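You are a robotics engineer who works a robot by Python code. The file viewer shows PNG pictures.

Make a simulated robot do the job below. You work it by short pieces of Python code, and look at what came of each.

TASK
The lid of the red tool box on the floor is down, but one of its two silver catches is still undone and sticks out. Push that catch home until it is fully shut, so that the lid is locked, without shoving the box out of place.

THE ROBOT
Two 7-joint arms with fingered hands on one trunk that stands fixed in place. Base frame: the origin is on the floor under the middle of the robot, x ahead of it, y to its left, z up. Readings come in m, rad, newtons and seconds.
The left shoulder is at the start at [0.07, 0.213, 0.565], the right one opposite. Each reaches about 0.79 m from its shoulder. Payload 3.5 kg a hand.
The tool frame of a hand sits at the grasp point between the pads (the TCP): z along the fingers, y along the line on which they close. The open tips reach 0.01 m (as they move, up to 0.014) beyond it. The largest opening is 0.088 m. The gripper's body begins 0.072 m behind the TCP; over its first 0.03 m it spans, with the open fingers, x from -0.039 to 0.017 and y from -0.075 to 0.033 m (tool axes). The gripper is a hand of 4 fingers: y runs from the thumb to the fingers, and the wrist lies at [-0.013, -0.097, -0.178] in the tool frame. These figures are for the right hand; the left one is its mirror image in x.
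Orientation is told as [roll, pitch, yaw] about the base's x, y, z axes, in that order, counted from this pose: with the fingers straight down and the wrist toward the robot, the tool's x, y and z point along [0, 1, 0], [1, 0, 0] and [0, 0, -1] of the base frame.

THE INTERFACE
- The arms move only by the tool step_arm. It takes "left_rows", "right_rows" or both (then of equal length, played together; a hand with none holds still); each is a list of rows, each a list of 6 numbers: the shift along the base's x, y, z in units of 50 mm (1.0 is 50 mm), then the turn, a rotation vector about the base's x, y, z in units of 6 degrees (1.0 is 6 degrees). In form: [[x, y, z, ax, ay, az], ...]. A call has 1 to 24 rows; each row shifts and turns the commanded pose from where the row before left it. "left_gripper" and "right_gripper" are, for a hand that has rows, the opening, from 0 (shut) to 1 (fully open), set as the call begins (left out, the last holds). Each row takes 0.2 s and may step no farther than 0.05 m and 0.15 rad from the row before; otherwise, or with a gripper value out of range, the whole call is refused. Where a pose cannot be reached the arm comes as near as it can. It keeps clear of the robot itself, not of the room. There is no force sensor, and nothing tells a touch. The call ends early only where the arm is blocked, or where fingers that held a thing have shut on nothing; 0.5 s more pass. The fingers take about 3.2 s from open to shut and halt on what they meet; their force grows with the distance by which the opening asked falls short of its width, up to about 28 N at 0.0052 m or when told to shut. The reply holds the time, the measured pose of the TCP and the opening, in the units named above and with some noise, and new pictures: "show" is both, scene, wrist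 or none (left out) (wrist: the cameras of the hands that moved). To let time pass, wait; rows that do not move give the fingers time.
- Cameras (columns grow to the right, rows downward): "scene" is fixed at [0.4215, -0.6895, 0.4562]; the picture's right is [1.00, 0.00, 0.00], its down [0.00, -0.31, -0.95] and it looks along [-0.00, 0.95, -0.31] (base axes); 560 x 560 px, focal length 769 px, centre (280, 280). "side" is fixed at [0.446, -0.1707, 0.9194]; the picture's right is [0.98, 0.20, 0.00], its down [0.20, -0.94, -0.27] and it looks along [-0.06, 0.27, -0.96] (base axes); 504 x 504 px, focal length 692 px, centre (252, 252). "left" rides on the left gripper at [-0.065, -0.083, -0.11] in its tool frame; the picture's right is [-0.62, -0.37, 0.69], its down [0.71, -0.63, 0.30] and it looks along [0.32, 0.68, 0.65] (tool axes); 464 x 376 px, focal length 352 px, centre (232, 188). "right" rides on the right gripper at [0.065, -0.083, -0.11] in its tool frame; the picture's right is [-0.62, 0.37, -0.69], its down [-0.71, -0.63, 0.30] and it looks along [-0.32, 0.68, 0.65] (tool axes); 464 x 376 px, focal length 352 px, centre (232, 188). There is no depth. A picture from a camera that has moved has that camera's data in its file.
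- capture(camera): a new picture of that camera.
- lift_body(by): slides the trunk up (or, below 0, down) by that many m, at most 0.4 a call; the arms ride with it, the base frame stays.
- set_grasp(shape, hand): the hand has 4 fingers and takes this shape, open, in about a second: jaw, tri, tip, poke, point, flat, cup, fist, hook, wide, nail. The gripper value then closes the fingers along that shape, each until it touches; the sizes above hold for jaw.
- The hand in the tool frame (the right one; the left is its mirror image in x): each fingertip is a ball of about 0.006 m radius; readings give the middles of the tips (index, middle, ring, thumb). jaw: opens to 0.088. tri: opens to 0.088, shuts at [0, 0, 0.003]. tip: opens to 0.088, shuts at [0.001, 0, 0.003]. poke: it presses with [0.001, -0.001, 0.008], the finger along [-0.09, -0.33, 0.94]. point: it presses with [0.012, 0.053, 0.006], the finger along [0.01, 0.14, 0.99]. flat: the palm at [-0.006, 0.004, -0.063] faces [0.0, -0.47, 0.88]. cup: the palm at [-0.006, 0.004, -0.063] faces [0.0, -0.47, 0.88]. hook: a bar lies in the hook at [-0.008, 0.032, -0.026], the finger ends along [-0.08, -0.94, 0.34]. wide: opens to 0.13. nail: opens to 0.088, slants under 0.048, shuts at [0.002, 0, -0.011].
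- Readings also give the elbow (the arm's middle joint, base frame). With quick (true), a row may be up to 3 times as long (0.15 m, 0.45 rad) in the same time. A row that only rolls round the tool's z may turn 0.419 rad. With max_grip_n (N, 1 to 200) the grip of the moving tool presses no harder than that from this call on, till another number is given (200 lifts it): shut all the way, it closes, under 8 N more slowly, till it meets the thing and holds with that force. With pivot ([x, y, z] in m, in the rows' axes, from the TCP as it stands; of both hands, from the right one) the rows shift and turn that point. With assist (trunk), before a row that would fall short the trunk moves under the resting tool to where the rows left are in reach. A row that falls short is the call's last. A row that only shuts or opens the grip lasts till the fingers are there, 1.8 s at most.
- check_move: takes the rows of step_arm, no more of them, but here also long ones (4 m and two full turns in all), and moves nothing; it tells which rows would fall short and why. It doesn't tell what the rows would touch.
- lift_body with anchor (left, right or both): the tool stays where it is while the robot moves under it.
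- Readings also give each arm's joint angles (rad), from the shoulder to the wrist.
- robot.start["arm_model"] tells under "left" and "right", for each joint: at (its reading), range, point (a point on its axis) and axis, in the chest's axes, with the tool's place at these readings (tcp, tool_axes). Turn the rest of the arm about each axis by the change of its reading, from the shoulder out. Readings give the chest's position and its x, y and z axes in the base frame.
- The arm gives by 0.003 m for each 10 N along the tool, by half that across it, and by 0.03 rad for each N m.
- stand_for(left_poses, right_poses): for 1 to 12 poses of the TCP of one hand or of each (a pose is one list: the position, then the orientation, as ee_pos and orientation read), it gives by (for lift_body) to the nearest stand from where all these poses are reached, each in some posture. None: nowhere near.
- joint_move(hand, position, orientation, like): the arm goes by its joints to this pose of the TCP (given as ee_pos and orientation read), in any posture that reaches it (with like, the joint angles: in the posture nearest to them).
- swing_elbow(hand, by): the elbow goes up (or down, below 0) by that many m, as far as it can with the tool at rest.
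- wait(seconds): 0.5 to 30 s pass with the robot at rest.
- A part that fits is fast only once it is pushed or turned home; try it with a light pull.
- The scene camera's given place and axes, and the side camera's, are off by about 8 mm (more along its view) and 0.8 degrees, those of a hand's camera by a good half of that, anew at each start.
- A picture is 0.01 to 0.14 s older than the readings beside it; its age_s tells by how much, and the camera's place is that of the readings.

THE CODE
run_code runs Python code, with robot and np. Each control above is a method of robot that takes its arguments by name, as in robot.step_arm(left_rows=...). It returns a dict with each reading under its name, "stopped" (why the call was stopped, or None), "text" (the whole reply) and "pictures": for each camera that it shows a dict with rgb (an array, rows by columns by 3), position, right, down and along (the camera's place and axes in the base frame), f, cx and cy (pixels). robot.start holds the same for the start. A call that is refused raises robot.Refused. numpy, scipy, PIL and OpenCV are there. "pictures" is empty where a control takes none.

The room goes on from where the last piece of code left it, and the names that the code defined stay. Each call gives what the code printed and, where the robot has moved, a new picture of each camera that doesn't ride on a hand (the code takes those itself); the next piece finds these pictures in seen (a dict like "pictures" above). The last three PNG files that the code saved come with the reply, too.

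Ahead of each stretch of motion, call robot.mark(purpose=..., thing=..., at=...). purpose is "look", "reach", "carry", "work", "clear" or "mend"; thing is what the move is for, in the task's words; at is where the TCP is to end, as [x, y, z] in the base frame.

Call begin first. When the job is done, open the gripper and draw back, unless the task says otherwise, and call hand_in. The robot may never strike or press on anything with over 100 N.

Request:
begin()

```text
The code runs in /workdir/runs/start0.
t: 0.0
left_ee_pos: [0.5111, 0.1675, 0.3253]
left_orientation: [-0.002, 0.002, 0.0]
left_opening: 0.0876
left_shape: jaw
left_fingertips: [[-0.005, 0.0498, 0.0016], [0.0097, 0.0498, 0.003], [0.0234, 0.0495, 0.0003], [-0.0002, -0.0501, 0.0016]]
left_joint angles: [2.416, 0.04, 0.176, 2.066, 0.188, 0.29, 0.051]
left_elbow: [0.2872, 0.2173, 0.7685]
right_ee_pos: [0.4151, -0.2418, 0.3504]
right_orientation: [0.001, 0.002, 0.0]
right_opening: 0.0877
right_shape: jaw
right_fingertips: [[0.0049, 0.0494, 0.0016], [-0.0092, 0.05, 0.0033], [-0.0229, 0.0497, -0.0004], [0.0007, -0.0503, 0.0007]]
right_joint angles: [2.669, 0.162, -0.136, 2.454, -0.059, 0.438, -0.23]
right_elbow: [0.2275, -0.2602, 0.811]
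trunk travel left (down, up): [-0.128, 0.712]
chest position: [0.0024, -0.0009, 0.5649]
chest axes: [[1.0, 0.0, -0.0029], [0.0, 1.0, 0.0003], [0.0029, -0.0003, 1.0]]
at 0 s; pictures: scene, side
```

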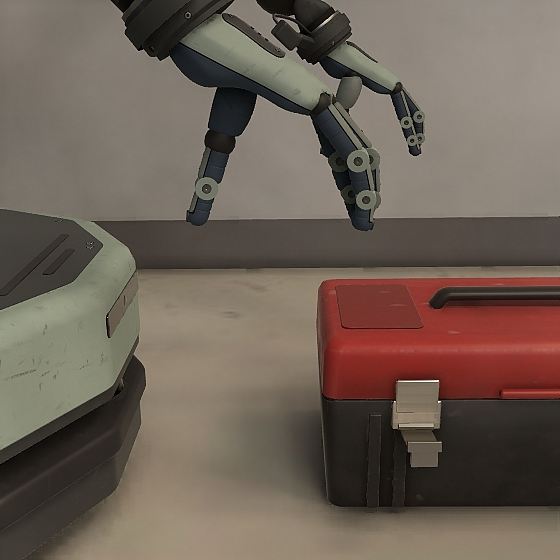

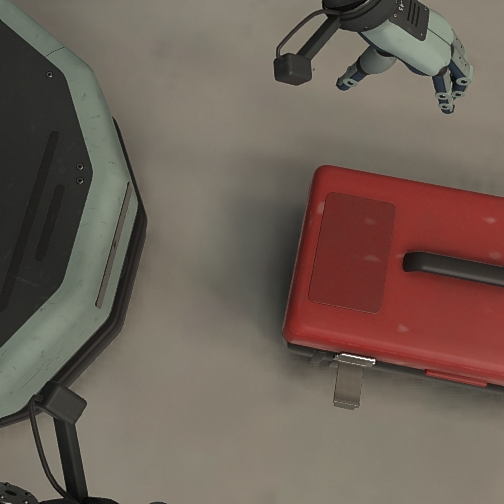

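```python
from PIL import Image
import json
st=robot.start
print(st.keys())
print(st['text'])
print(st['arm_model'])
P={}
for c in ['scene','side','left','right']:
    r=robot.capture(camera=c)
    P[c]=r['pictures'][c]
    print(c,{k:v for k,v in P[c].items() if k!='rgb'})
def crop(p,box,s,name):
    im=Image.fromarray(p['rgb']).crop(box)
    im=im.resize((im.width*s,im.height*s),Image.BICUBIC); im.save(name)
crop(P['scene'],(370,360,470,490),8,'a.png')
crop(P['side'],(300,330,400,430),8,'b.png')
im=Image.fromarray(np.hstack([P['left']['rgb'],P['right']['rgb']]));im=im.resize((im.width*2,im.height*2),Image.BICUBIC); im.save('c.png')
```

```text
dict_keys(['stopped', 'text', 't', 'left_ee_pos', 'left_orientation', 'left_opening', 'left_shape', 'left_fingertips', 'left_joint angles', 'left_elbow', 'right_ee_pos', 'right_orientation', 'right_opening', 'right_shape', 'right_fingertips', 'right_joint angles', 'right_elbow', 'trunk travel left (down, up)', 'chest position', 'chest axes', 'pictures', 'arm_model'])
t: 0.0
left_ee_pos: [0.5111, 0.1675, 0.3253]
left_orientation: [-0.002, 0.002, 0.0]
left_opening: 0.0876
left_shape: jaw
left_fingertips: [[-0.005, 0.0498, 0.0016], [0.0097, 0.0498, 0.003], [0.0234, 0.0495, 0.0003], [-0.0002, -0.0501, 0.0016]]
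left_joint angles: [2.416, 0.04, 0.176, 2.066, 0.188, 0.29, 0.051]
left_elbow: [0.2872, 0.2173, 0.7685]
right_ee_pos: [0.4151, -0.2418, 0.3504]
right_orientation: [0.001, 0.002, 0.0]
right_opening: 0.0877
right_shape: jaw
right_fingertips: [[0.0049, 0.0494, 0.0016], [-0.0092, 0.05, 0.0033], [-0.0229, 0.0497, -0.0004], [0.0007, -0.0503, 0.0007]]
right_joint angles: [2.669, 0.162, -0.136, 2.454, -0.059, 0.438, -0.23]
right_elbow: [0.2275, -0.2602, 0.811]
trunk travel left (down, up): [-0.128, 0.712]
chest position: [0.0024, -0.0009, 0.5649]
chest axes: [[1.0, 0.0, -0.0029], [0.0, 1.0, 0.0003], [0.0029, -0.0003, 1.0]]
{'left': {'at': [2.41554, 0.03944, 0.17628, 2.06577, 0.1885, 0.28972, 0.05061], 'range': [[-1.15192, 2.96706], [-0.40143, 2.56563], [-2.56563, 2.56563], [0.03491, 2.51327], [-1.46608, 1.46608], [-2.00713, 2.00713], [-3.00197, 3.00197]], 'point': [[0.0684, 0.1456, 0.0003], [0.0684, 0.2131, 0.0003], [0.1269, 0.2166, 0.0666], [0.285, 0.2197, 0.2027], [0.3872, 0.1799, 0.008], [0.4128, 0.1809, -0.0597], [0.4461, 0.1809, -0.1034]], 'axis': [[0.0, -1.0, 0.0003], [-0.7497, 0.0002, 0.6618], [-0.6613, -0.0397, -0.7491], [0.1058, 0.9837, -0.1455], [0.9347, -0.0484, 0.3522], [-0.0403, -0.9987, -0.0303], [-0.6055, 0.0003, 0.7958]], 'slides': [False, False, False, False, False, False, False], 'tcp': [0.5105, 0.1683, -0.237], 'tool_axes': [[0.0, 1.0, -0.0004], [1.0, 0.0, 0.0047], [0.0047, -0.0004, -1.0]]}, 'right': {'at': [2.66861, 0.16162, -0.13683, 2.45393, -0.05899, 0.4379, -0.22969], 'range': [[-1.15192, 2.96706], [-0.40143, 2.56563], [-2.56563, 2.56563], [0.03491, 2.51327], [-1.46608, 1.46608], [-2.00713, 2.00713], [-3.00197, 3.00197]], 'point': [[0.0684, -0.1452, 0.0004], [0.0684, -0.2127, 0.0004], [0.108, -0.2269, 0.0783], [0.2256, -0.264, 0.2466], [0.2995, -0.2614, 0.0357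], [0.3154, -0.2544, -0.0345], [0.3487, -0.2545, -0.0783]], 'axis': [[0.0, -1.0, 0.0003], [0.8915, -0.0001, -0.453], [0.4471, -0.1606, 0.88], [0.1938, 0.9778, 0.08], [-0.9586, 0.2061, -0.1967], [-0.1811, -0.9738, -0.1375], [0.6056, -0.0002, -0.7958]], 'slides': [False, False, False, False, False, False, False], 'tcp': [0.4132, -0.2419, -0.2119], 'tool_axes': [[0.0, 1.0, -0.0003], [1.0, 0.0, 0.0047], [0.0047, -0.0003, -1.0]]}}
scene {'position': array([ 0.4215, -0.6895,  0.4562]), 'right': array([1.    , 0.0019, 0.    ]), 'down': array([ 6.000e-04, -3.133e-01, -9.497e-01]), 'along': array([-0.0018,  0.9497, -0.3133]), 'f': 769.3, 'cx': 280.0, 'cy': 280.0, 'age_s': 0.088}
side {'position': array([ 0.446 , -0.1707,  0.9194]), 'right': array([0.9791, 0.2034, 0.    ]), 'down': array([ 0.1956, -0.9415, -0.2745]), 'along': array([-0.0558,  0.2688, -0.9616]), 'f': 692.4, 'cx': 252.0, 'cy': 252.0, 'age_s': 0.096}
left {'position': array([0.4287, 0.1028, 0.4357]), 'right': array([-0.3693, -0.6205, -0.6919]), 'down': array([-0.631 ,  0.7139, -0.3034]), 'along': array([ 0.6822,  0.3245, -0.6552]), 'f': 352.5, 'cx': 232.0, 'cy': 188.0, 'age_s': 0.039}
right {'position': array([ 0.3342, -0.1774,  0.4598]), 'right': array([ 0.37  , -0.6209,  0.6911]), 'down': array([-0.6303, -0.7143, -0.3042]), 'along': array([ 0.6825, -0.323 , -0.6556]), 'f': 352.5, 'cx': 232.0, 'cy': 188.0, 'age_s': 0.025}
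at 0 s; pictures: a.png, b.png, c.png
```

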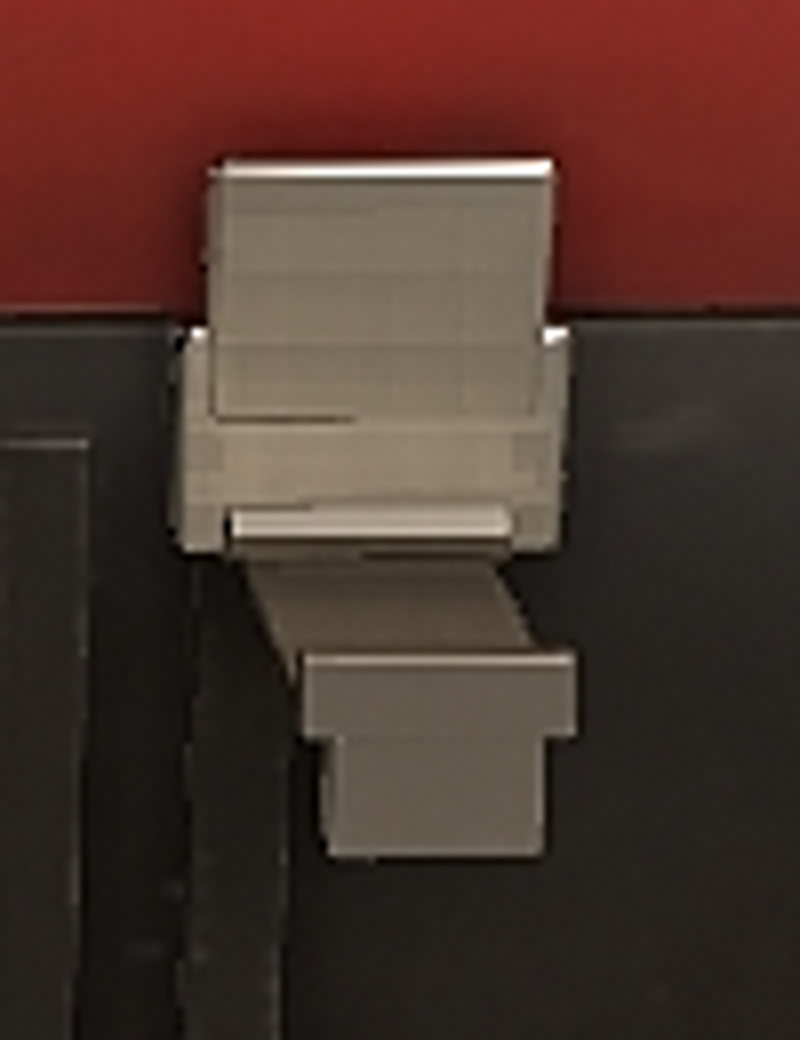

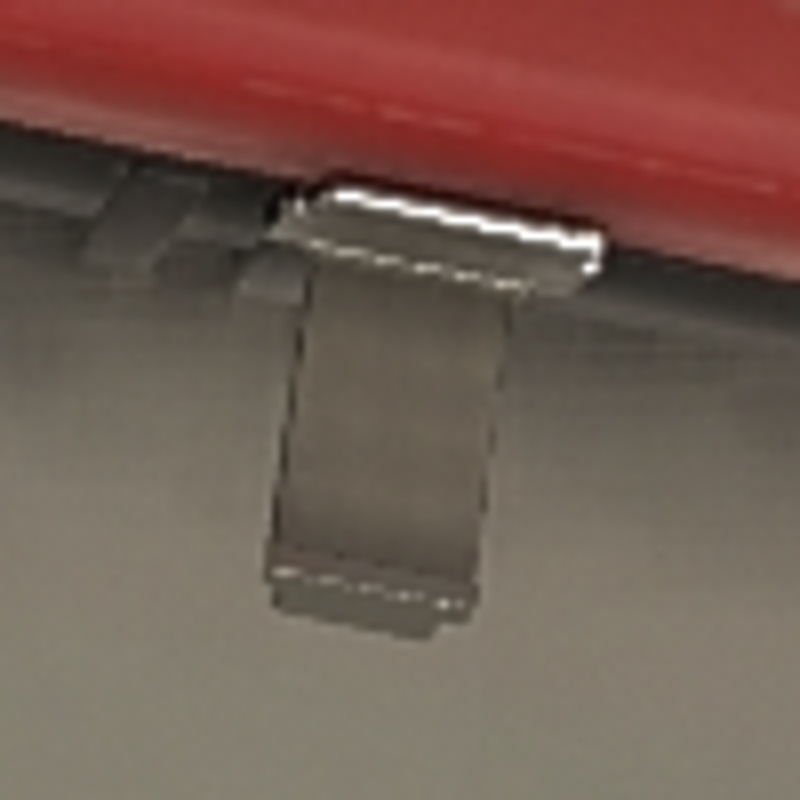

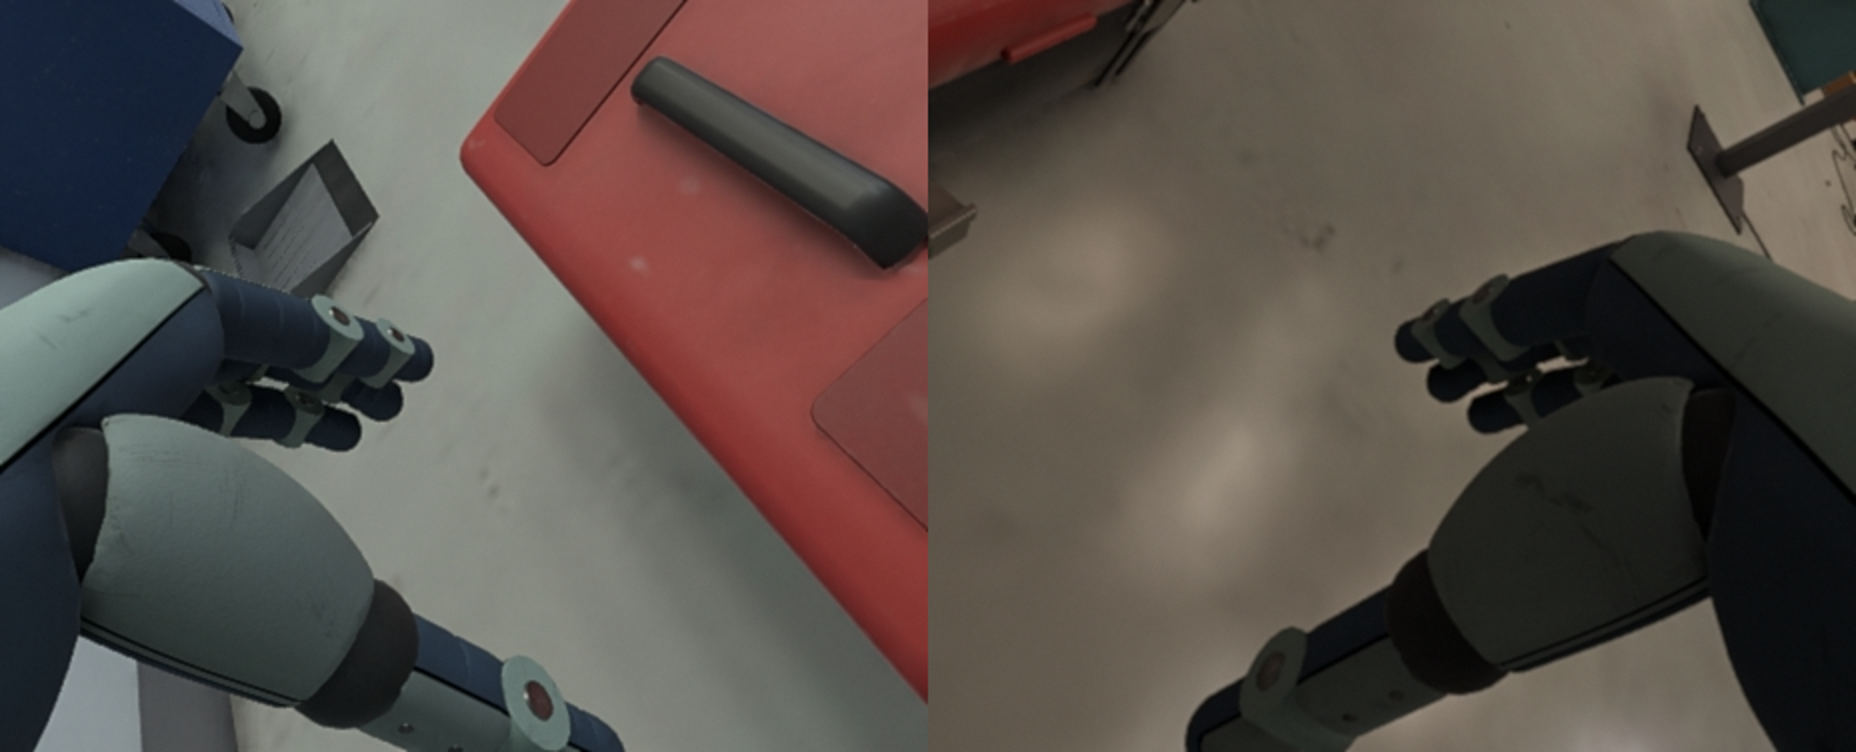

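```python
def ray(p,u,v):
    d=p['along']+p['right']*(u-p['cx'])/p['f']+p['down']*(v-p['cy'])/p['f']
    return np.array(p['position']),d/np.linalg.norm(d)
def tri(*obs):
    A=np.zeros((3,3));b=np.zeros(3);R=[]
    for p,u,v in obs:
        o,d=ray(p,u,v);M=np.eye(3)-np.outer(d,d);A+=M;b+=M@o;R.append((M,o))
    x=np.linalg.solve(A,b)
    return x,[float(np.linalg.norm(M@(x-o))) for M,o in R]
def proj(p,x):
    d=np.array(x)-p['position'];z=d@p['along']
    return np.array([p['cx']+p['f']*(d@p['right'])/z,p['cy']+p['f']*(d@p['down'])/z])
def onz(p,u,v,z):
    o,d=ray(p,u,v);return o+d*(z-o[2])/d[2]
np.set_printoptions(precision=4,suppress=True)
pts={'keepL':((397.75,380.25),(341.25,353.75)),'keepR':((439,380),(375.4,359.75)),
'hingeL':((399,425.2),(338.5,360.4)),'hingeR':((434,425.2),(366,365.9)),
'endTL':((407.9,441.9),(333.75,401.25)),'endTR':((441.9,441.9),(359.4,405.9)),
'endBL':((411.25,467.1),(334,406.25)),'endBR':((437.9,467.1),(354,410)),
'padFL':((342,328),(308,301)),'padFR':((423,328),(380,314)),'padBR':((406,285),(396,204)),'padBL':((335,285),(327,192))}
for k,(a,b) in pts.items():
    print(k,*tri((P['scene'],*a),(P['side'],*b)))
print('floor',onz(P['scene'],335,506,0),onz(P['scene'],555,507,0))
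from scipy.spatial.transform import Rotation as Rot
R0=np.array([[0,1,0],[1,0,0],[0,0,-1.]]).T
def Rof(o): return Rot.from_euler('xyz',o).as_matrix()@R0
for h in ['left','right']:
    for t in st[h+'_fingertips']:
        w=np.array(st[h+'_ee_pos'])+Rof(st[h+'_orientation'])@np.array(t)
        print(h,w,proj(P['scene'],w),proj(P['side'],w),proj(P[h],w))
crop(P['scene'],(160,100,440,250),4,'a.png')
crop(P['side'],(320,20,490,130),6,'b.png')
crop(P['right'],(0,0,160,140),7,'c.png')
```

```text
keepL [ 0.525  -0.0506  0.149 ] [0.0028011327327336225, 0.002801132732733374]
keepR [ 0.5631 -0.0494  0.1487] [0.0026415093394291716, 0.002641509339429153]
hingeL [ 0.5279 -0.0518  0.1036] [0.0030549420122789263, 0.003054942012278963]
hingeR [ 0.5605 -0.0517  0.1035] [0.003034192834044043, 0.003034192834044335]
endTL [ 0.5288 -0.1001  0.1141] [0.0023805108929194044, 0.0023805108929192843]
endTR [ 0.5584 -0.0993  0.1136] [0.0024345420741785618, 0.0024345420741787825]
endBL [ 0.5324 -0.1037  0.0913] [0.0023805740686022037, 0.0023805740686022505]
endBR [ 0.5558 -0.1032  0.091 ] [0.0022237374882370714, 0.002223737488237178]
padFL [ 0.4766 -0.0067  0.1828] [0.002698740118889891, 0.0026987401188897702]
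padFR [ 0.5548 -0.0049  0.182 ] [0.0021136592902697583, 0.002113659290269808]
padBR [0.5557 0.1232 0.1821] [0.004655371227231035, 0.004655371227231158]
padBL [0.4766 0.1215 0.1829] [0.00448899265417155, 0.004488992654171504]
floor [ 0.4753 -0.0288  0.    ] [ 0.695  -0.0301  0.    ]
left [0.5609 0.1625 0.3236] [407.5627 152.5177] [442.2519 117.2412] [215.9979 174.9196]
left [0.5609 0.1772 0.3222] [405.4601 151.7528] [443.8467 104.2502] [201.2954 195.7284]
left [0.5606 0.1909 0.3249] [403.4823 147.5402] [446.1314  90.1895] [182.8079 212.5139]
left [0.461  0.1673 0.3238] [316.998  151.6459] [339.1652  93.4091] [309.2298 368.7241]
right [ 0.4645 -0.2369  0.3487] [352.8017 214.1194] [258.0693 542.8328] [248.313  176.6416]
right [ 0.4651 -0.251   0.347 ] [355.8511 222.5634] [255.0986 562.215 ] [262.4596 196.2623]
right [ 0.4648 -0.2647  0.3507] [357.752  222.0943] [251.053  582.2516] [282.6011 212.7029]
right [ 0.3648 -0.2411  0.3498] [186.4522 213.8858] [130.1939 520.4166] [153.9488 373.2161]
at 0 s; pictures: a.png, b.png, c.png
```

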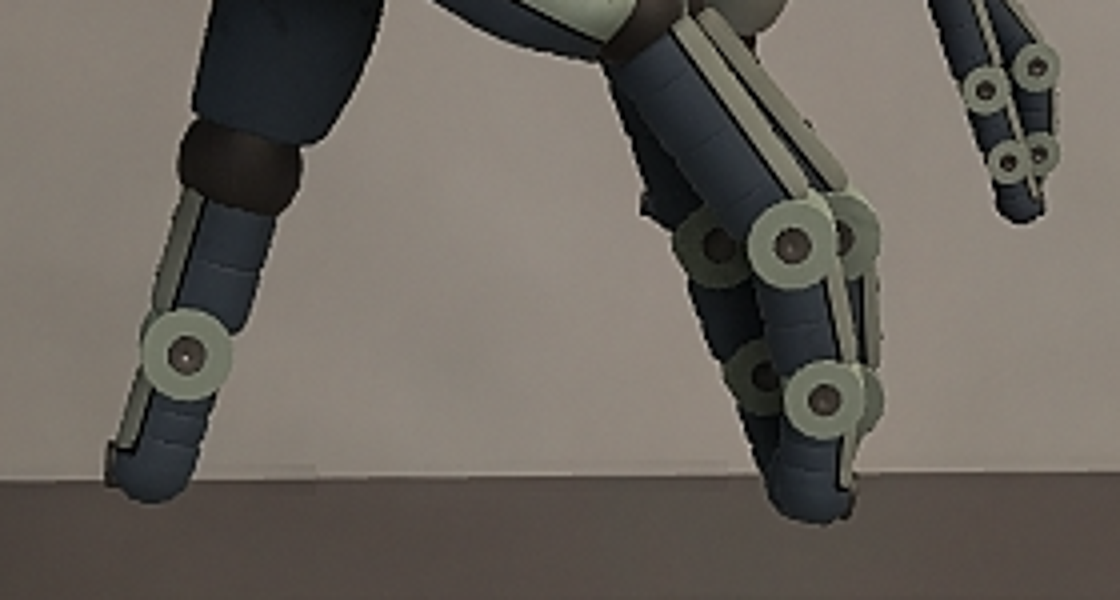

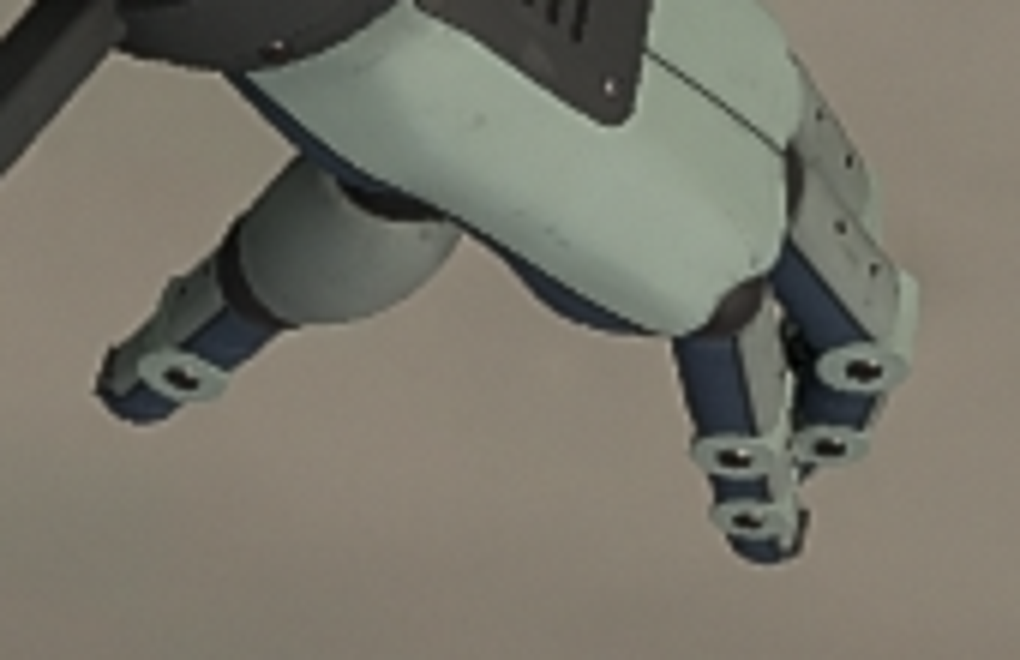

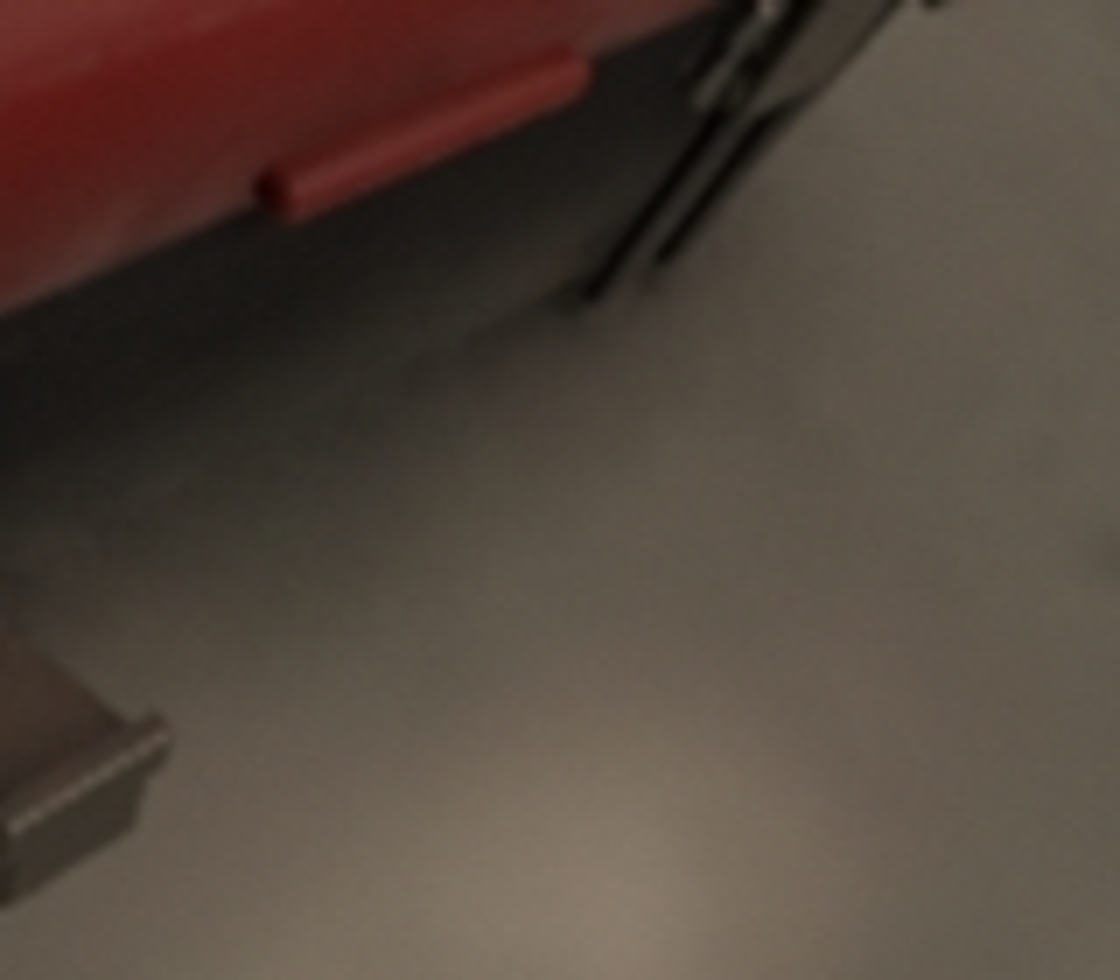

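```python
def avg(c,n=6):
    a=[robot.capture(camera=c)['pictures'][c] for _ in range(n)]
    p=dict(a[-1]);p['rgb']=np.mean([q['rgb'].astype(float) for q in a],0).round().astype(np.uint8)
    for k in ['position','right','down','along']: p[k]=np.mean([q[k] for q in a],0)
    return p
P0={c:avg(c) for c in ['scene','side','left','right']}
def crop(p,box,s,name=None,g=1.0):
    a=(255*(p['rgb']/255.)**g).astype(np.uint8)
    im=Image.fromarray(a).crop(box)
    im=im.resize((im.width*s,im.height*s),Image.BICUBIC)
    if name: im.save(name)
    return im
crop(P0['scene'],(300,260,560,520),4,'a.png',0.7)
crop(P0['side'],(270,150,504,420),4,'b.png',0.7)
crop(P0['left'],(220,0,464,300),4,'c.png',0.8)
for roll in [55,65,75]:
  for yaw in [0,-15]:
    o=[np.radians(roll),0,np.radians(yaw)]
    r=robot.stand_for(right_poses=[[0.537,-0.14,0.08]+o,[0.537,-0.095,0.075]+o,[0.537,-0.06,0.14]+o])
    print(roll,yaw,r['text'])
```

```text
55 0 by: -0.1
55 -15 by: -0.1
65 0 by: -0.1
65 -15 by: -0.1
75 0 by: -0.1
75 -15 by: -0.1
at 0 s; pictures: scene, side, a.png, b.png, c.png
```

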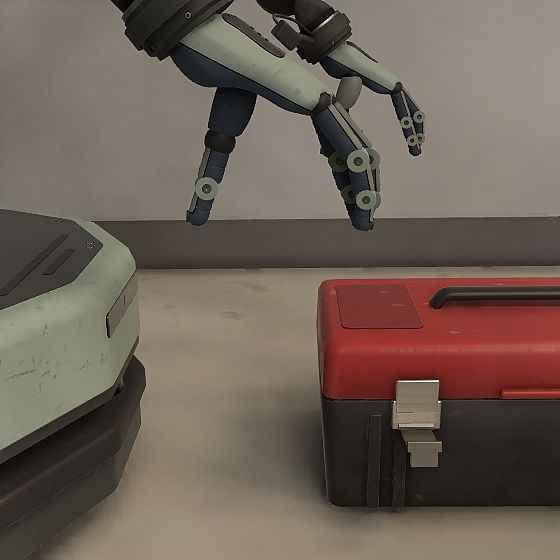

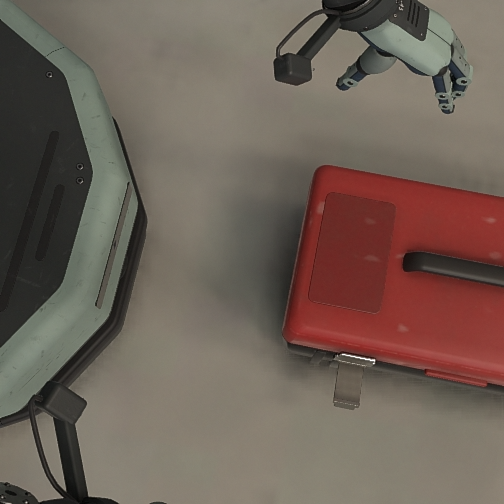

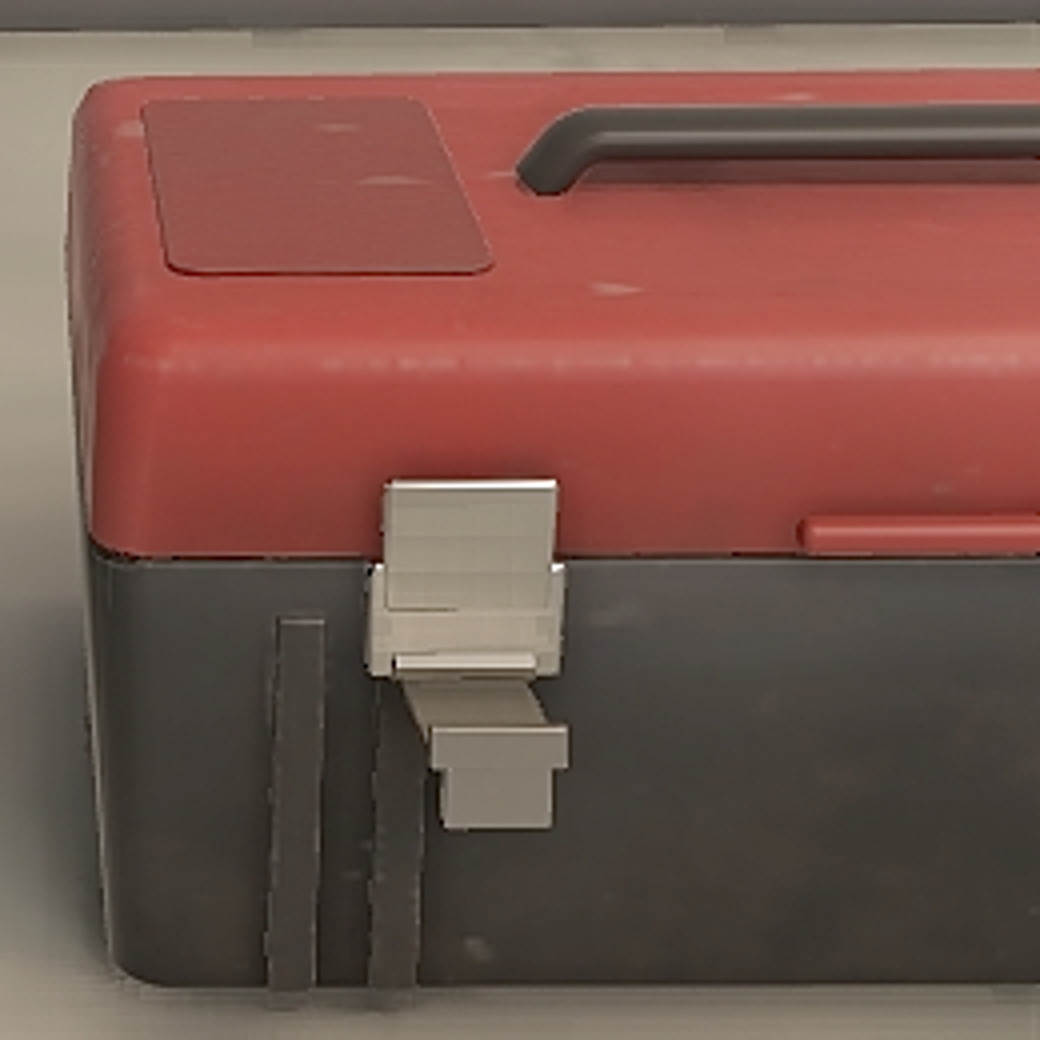

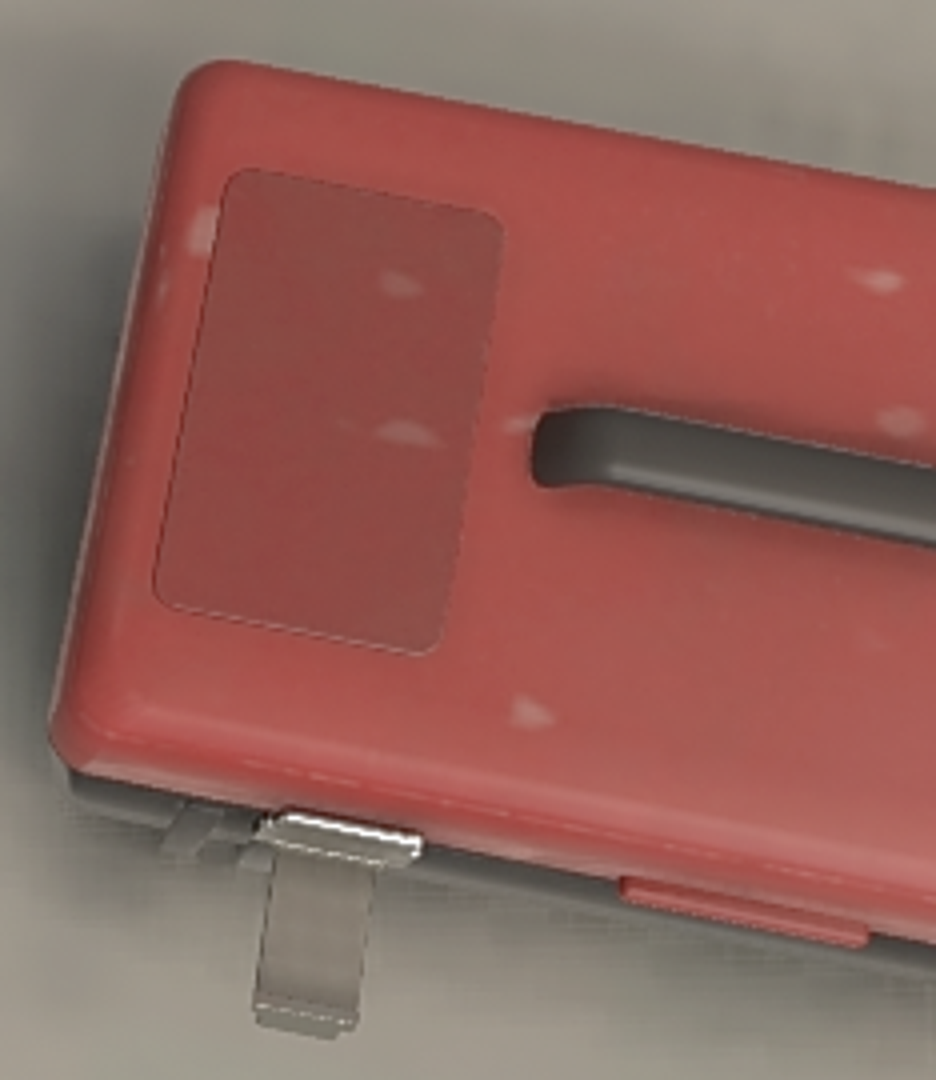

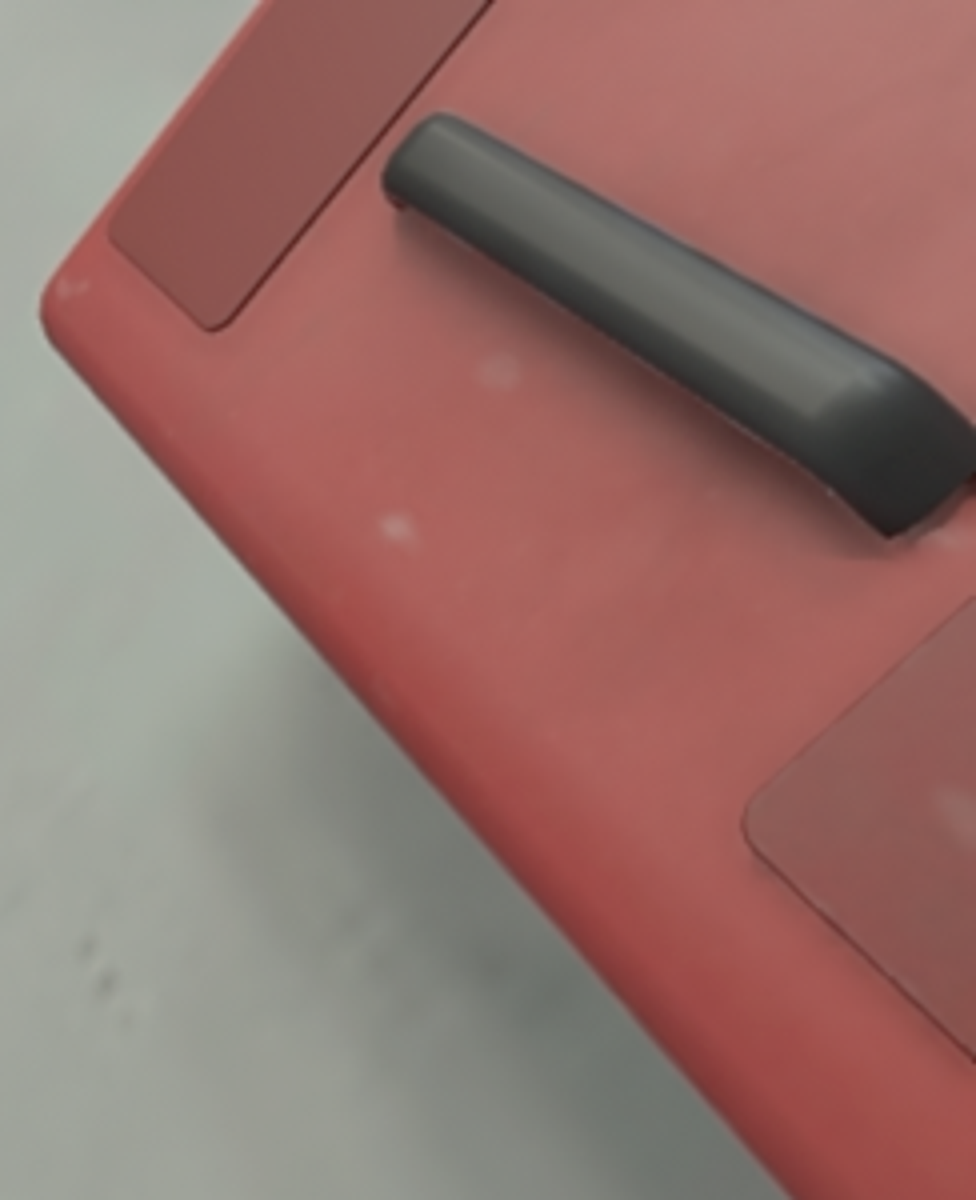

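```python
from scipy.optimize import least_squares
def c_(u,v,s,o): return (u/s+o[0],v/s+o[1])
S=lambda u,v:('scene',0,*c_(u,v,4,(300,260))); D=lambda u,v:('side',0,*c_(u,v,4,(270,150))); L=lambda u,v:('left',0,*c_(u,v,4,(220,0))); Rr=lambda u,v:('right',0,u/7,v/7)
F={k:[('scene',0,*a),('side',0,*b)] for k,(a,b) in pts.items() if not k.startswith('pad')}
F['endTR'].append(Rr(167,733));F['endTL'].append(Rr(10,828));F['endBR'].append(Rr(133,828))
F.update(s1=[S(338,127),D(400,284)],s2=[S(388,180),D(403,432)],s3=[S(612,289),D(531,713)],s4=[S(795,97),D(882,281),L(396,527)],s5=[D(901,421),L(498,372)],pBR=[S(417,98),D(498,219),L(743,822)],lipL=[S(803,533),D(625,888),Rr(275,197)],lipR=[D(866,937),Rr(580,72)])
def tipw(r,h,i): return np.array(r[h+'_ee_pos'])+Rof(r[h+'_orientation'])@np.array(r[h+'_fingertips'][i])
K=[(tipw(st,'right',3),('scene',0,198,216)),(tipw(st,'right',2),('scene',0,363,221)),(tipw(st,'left',0),('scene',0,415,150)),
(tipw(st,'left',3),('side',0,342.8,84.5)),(tipw(st,'left',0),('side',0,447.5,107.8)),
(tipw(st,'right',0),('right',0,(1416-928)/2,341/2)),(tipw(st,'right',1),('right',0,(1447-928)/2,381/2)),(tipw(st,'right',2),('right',0,(1487-928)/2,413/2)),
(tipw(st,'left',0),('left',0,413/2,359/2)),(tipw(st,'left',1),('left',0,383/2,399/2)),(tipw(st,'left',2),('left',0,342/2,431/2))]
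V={(c,0):P0[c] for c in P0}
cams=['scene','side','left','right']
def adj(p,e):
    M=np.array([p['right'],p['down'],p['along']]).T
    q=dict(p);q['position']=p['position']+M@e[:3];M2=M@Rot.from_rotvec(e[3:]).as_matrix()
    q['right'],q['down'],q['along']=M2.T;return q
def BA():
    names=list(F)
    x0=np.concatenate([np.zeros(24)]+[tri(*[(V[(c,i)],u,v) for c,i,u,v in F[n]])[0] for n in names])
    def res(x):
        E={c:x[6*i:6*i+6] for i,c in enumerate(cams)};A={k:adj(V[k],E[k[0]]) for k in V};r=[]
        for c in cams:
            s=1 if c in('scene','side') else .6
            r+=list(E[c]/(s*np.array([.006,.006,.01,.01,.01,.01])))
        for j,n in enumerate(names):
            for c,i,u,v in F[n]: r+=list((proj(A[(c,i)],x[24+3*j:27+3*j])-[u,v])/(0.8 if c in('scene','side') else 1.5))
        for w,(c,i,u,v) in K: r+=list((proj(A[(c,i)],w)-[u,v])/(1.5 if c in('scene','side') else 2.5))
        return np.array(r)
    s=least_squares(res,x0,x_scale=0.01);C=np.linalg.inv(s.jac.T@s.jac);sd=np.sqrt(np.diag(C))
    E={c:s.x[6*i:6*i+6] for i,c in enumerate(cams)}
    X={n:s.x[24+3*j:27+3*j] for j,n in enumerate(names)}
    print('cost',s.cost,'max',np.abs(s.fun).max())
    for c in E: print(c,E[c])
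    for j,n in enumerate(names): print(n,X[n],sd[24+3*j:27+3*j])
    return E,X
E,X=BA()
sc=adj(P0['scene'],E['scene']);sd_=adj(P0['side'],E['side'])
print(onz(sc,345,506.5,0),onz(sc,555,505.5,0))
print('base',tri((sc,137,272),(sd_,129,183)),tri((sc,108,316),(sd_,97,305)))
```

```text
cost 8.78142410642195 max 1.6311019347975664
scene [ 0.0021 -0.0014 -0.0146 -0.0051 -0.0163  0.01  ]
side [-0.0016  0.0031  0.0083 -0.0042 -0.0021  0.0059]
left [ 0.0043 -0.0016  0.0041  0.0015  0.0028  0.0001]
right [0.0016 0.0031 0.0001 0.0015 0.0014 0.0026]
keepL [ 0.5187 -0.0565  0.1463] [0.0013 0.0019 0.0019]
keepR [ 0.5568 -0.0555  0.1458] [0.0013 0.0019 0.0019]
hingeL [ 0.5213 -0.0578  0.1002] [0.0014 0.002  0.0022]
hingeR [ 0.554  -0.0577  0.0999] [0.0015 0.002  0.0022]
endTL [ 0.5225 -0.1056  0.1105] [0.0014 0.002  0.0021]
endTR [ 0.5521 -0.1049  0.1097] [0.0015 0.002  0.0021]
endBL [ 0.5259 -0.1093  0.0873] [0.0015 0.0022 0.0023]
endBR [ 0.5494 -0.1089  0.0869] [0.0016 0.002  0.0023]
s1 [0.5222 0.0891 0.1817] [0.0012 0.0017 0.002 ]
s2 [0.53   0.0473 0.1818] [0.0012 0.0017 0.0018]
s3 [ 0.5748 -0.0218  0.1794] [0.0013 0.0017 0.0017]
s4 [0.6535 0.1174 0.1794] [0.0015 0.0015 0.002 ]
s5 [0.6631 0.0783 0.1787] [0.0021 0.0016 0.0033]
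pBR [0.5464 0.1131 0.1815] [0.0012 0.0014 0.0019]
lipL [ 0.6154 -0.0555  0.1318] [0.0016 0.0019 0.002 ]
lipR [ 0.6832 -0.0559  0.132 ] [0.0025 0.0018 0.0044]
[ 0.4727 -0.0424  0.    ] [ 0.6823 -0.0421 -0.    ]
base (array([0.2579, 0.0692, 0.2134]), [0.00021251727577932568, 0.00021251727577932872]) (array([ 0.2589, -0.0675,  0.2165]), [0.0006895592459655156, 0.0006895592459654716])
at 0 s; pictures: none, as the robot has not moved
```

```python
def rows_from(poses,p0,R_0):
    rows=[];p=np.array(p0);R=R_0
    for q,Q in poses:
        rv=Rot.from_matrix(Q@R.T).as_rotvec()
        rows.append([float(a) for a in np.r_[(q-p)/0.05,np.degrees(rv)/6]]);p=np.array(q);R=Q
    return rows
for roll,pitch,yaw in [(70,0,-10),(60,0,-10),(60,0,0),(50,0,-15)]:
    Q=Rof(np.radians([roll,pitch,yaw]))
    print(roll,pitch,yaw,'finger',Q@[-0.09,-0.33,0.94],'wrist',Q@[-0.013,-0.097,-0.178],'cam',Q@[0.065,-0.083,-0.11])
    rows=rows_from([(np.array([0.537,-0.15,0.085]),Q),(np.array([0.537,-0.1,0.072]),Q),(np.array([0.537,-0.065,0.137]),Q)],st['right_ee_pos'],Rof(st['right_orientation']))
    print(robot.check_move(right_rows=rows)['text'])
```

```text
70 0 -10 finger [-0.1769  0.8969 -0.4061] wrist [-0.1253 -0.1523  0.0487] cam [-0.0958 -0.0655  0.0987]
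every row is in reach
right fingertips at the last pose, as now bent (base frame): [[0.586, -0.07, 0.142], [0.586, -0.074, 0.128], [0.585, -0.082, 0.116], [0.488, -0.056, 0.137]]
60 0 -10 finger [-0.1914  0.8147 -0.5479] wrist [-0.1234 -0.1414  0.0777] cam [-0.0926 -0.0474  0.1113]
every row is in reach
right fingertips at the last pose, as now bent (base frame): [[0.586, -0.07, 0.141], [0.586, -0.076, 0.129], [0.584, -0.085, 0.118], [0.488, -0.056, 0.137]]
60 0 0 finger [-0.33    0.7691 -0.5479] wrist [-0.097  -0.1607  0.0777] cam [-0.083  -0.0628  0.1113]
every row is in reach
right fingertips at the last pose, as now bent (base frame): [[0.586, -0.061, 0.141], [0.587, -0.067, 0.129], [0.587, -0.077, 0.118], [0.487, -0.064, 0.137]]
50 0 -15 finger [-0.1474  0.7251 -0.6732] wrist [-0.1311 -0.1147  0.1045] cam [-0.0912 -0.0196  0.1205]
every row is in reach
right fingertips at the last pose, as now bent (base frame): [[0.585, -0.073, 0.14], [0.584, -0.082, 0.129], [0.581, -0.093, 0.12], [0.489, -0.051, 0.137]]
at 0 s; pictures: scene, side
```

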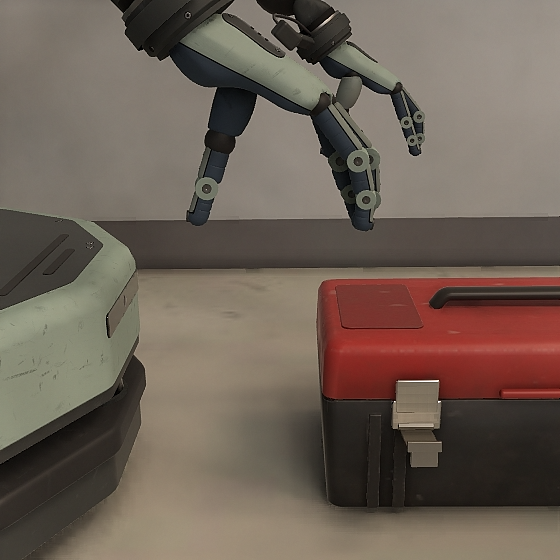

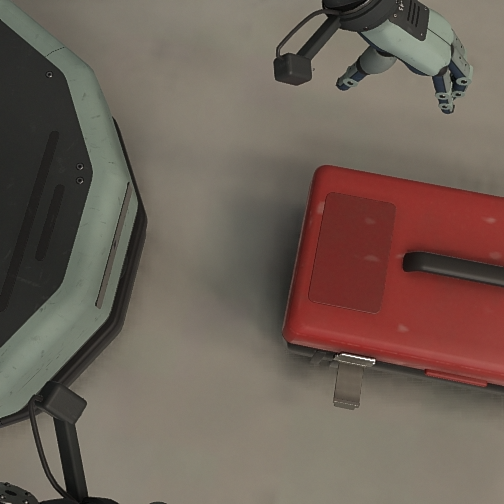

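```python
robot.mark(purpose="reach",thing="the undone silver catch",at=[0.537,-0.135,0.08])
r=robot.set_grasp(shape='poke',hand='right');print(r['text'])
r1=robot.capture(camera='right');print(r1['text'])
crop(r1['pictures']['right'],(0,0,464,376),2,'a.png',0.7)
p=robot.capture(camera='scene')['pictures']['scene']
crop(p,(120,0,400,260),4,'b.png',0.7)
```

```text
t: 1.6
left_ee_pos: [0.5107, 0.1672, 0.325]
left_orientation: [-0.002, 0.002, 0.0]
left_opening: 0.0876
left_shape: jaw
left_fingertips: [[-0.005, 0.0498, 0.0016], [0.0097, 0.0498, 0.003], [0.0234, 0.0495, 0.0003], [-0.0002, -0.0501, 0.0016]]
left_joint angles: [2.416, 0.038, 0.176, 2.065, 0.188, 0.29, 0.052]
left_elbow: [0.2872, 0.2173, 0.7685]
right_ee_pos: [0.4148, -0.2419, 0.3501]
right_orientation: [0.001, 0.002, 0.0]
right_opening: 0.0
right_shape: poke
right_fingertips: [[0.0016, 0.0065, 0.0048], [-0.0067, -0.0029, -0.0379], [-0.0206, -0.0058, -0.043], [0.0095, 0.0015, -0.0318]]
right_joint angles: [2.667, 0.162, -0.138, 2.454, -0.059, 0.438, -0.23]
right_elbow: [0.2278, -0.2653, 0.8109]
trunk travel left (down, up): [-0.128, 0.712]
chest position: [0.0023, -0.0009, 0.5649]
chest axes: [[1.0, 0.0, -0.0029], [0.0, 1.0, 0.0003], [0.0029, -0.0003, 1.0]]
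taken
at 2 s; pictures: scene, side, a.png, b.png
```

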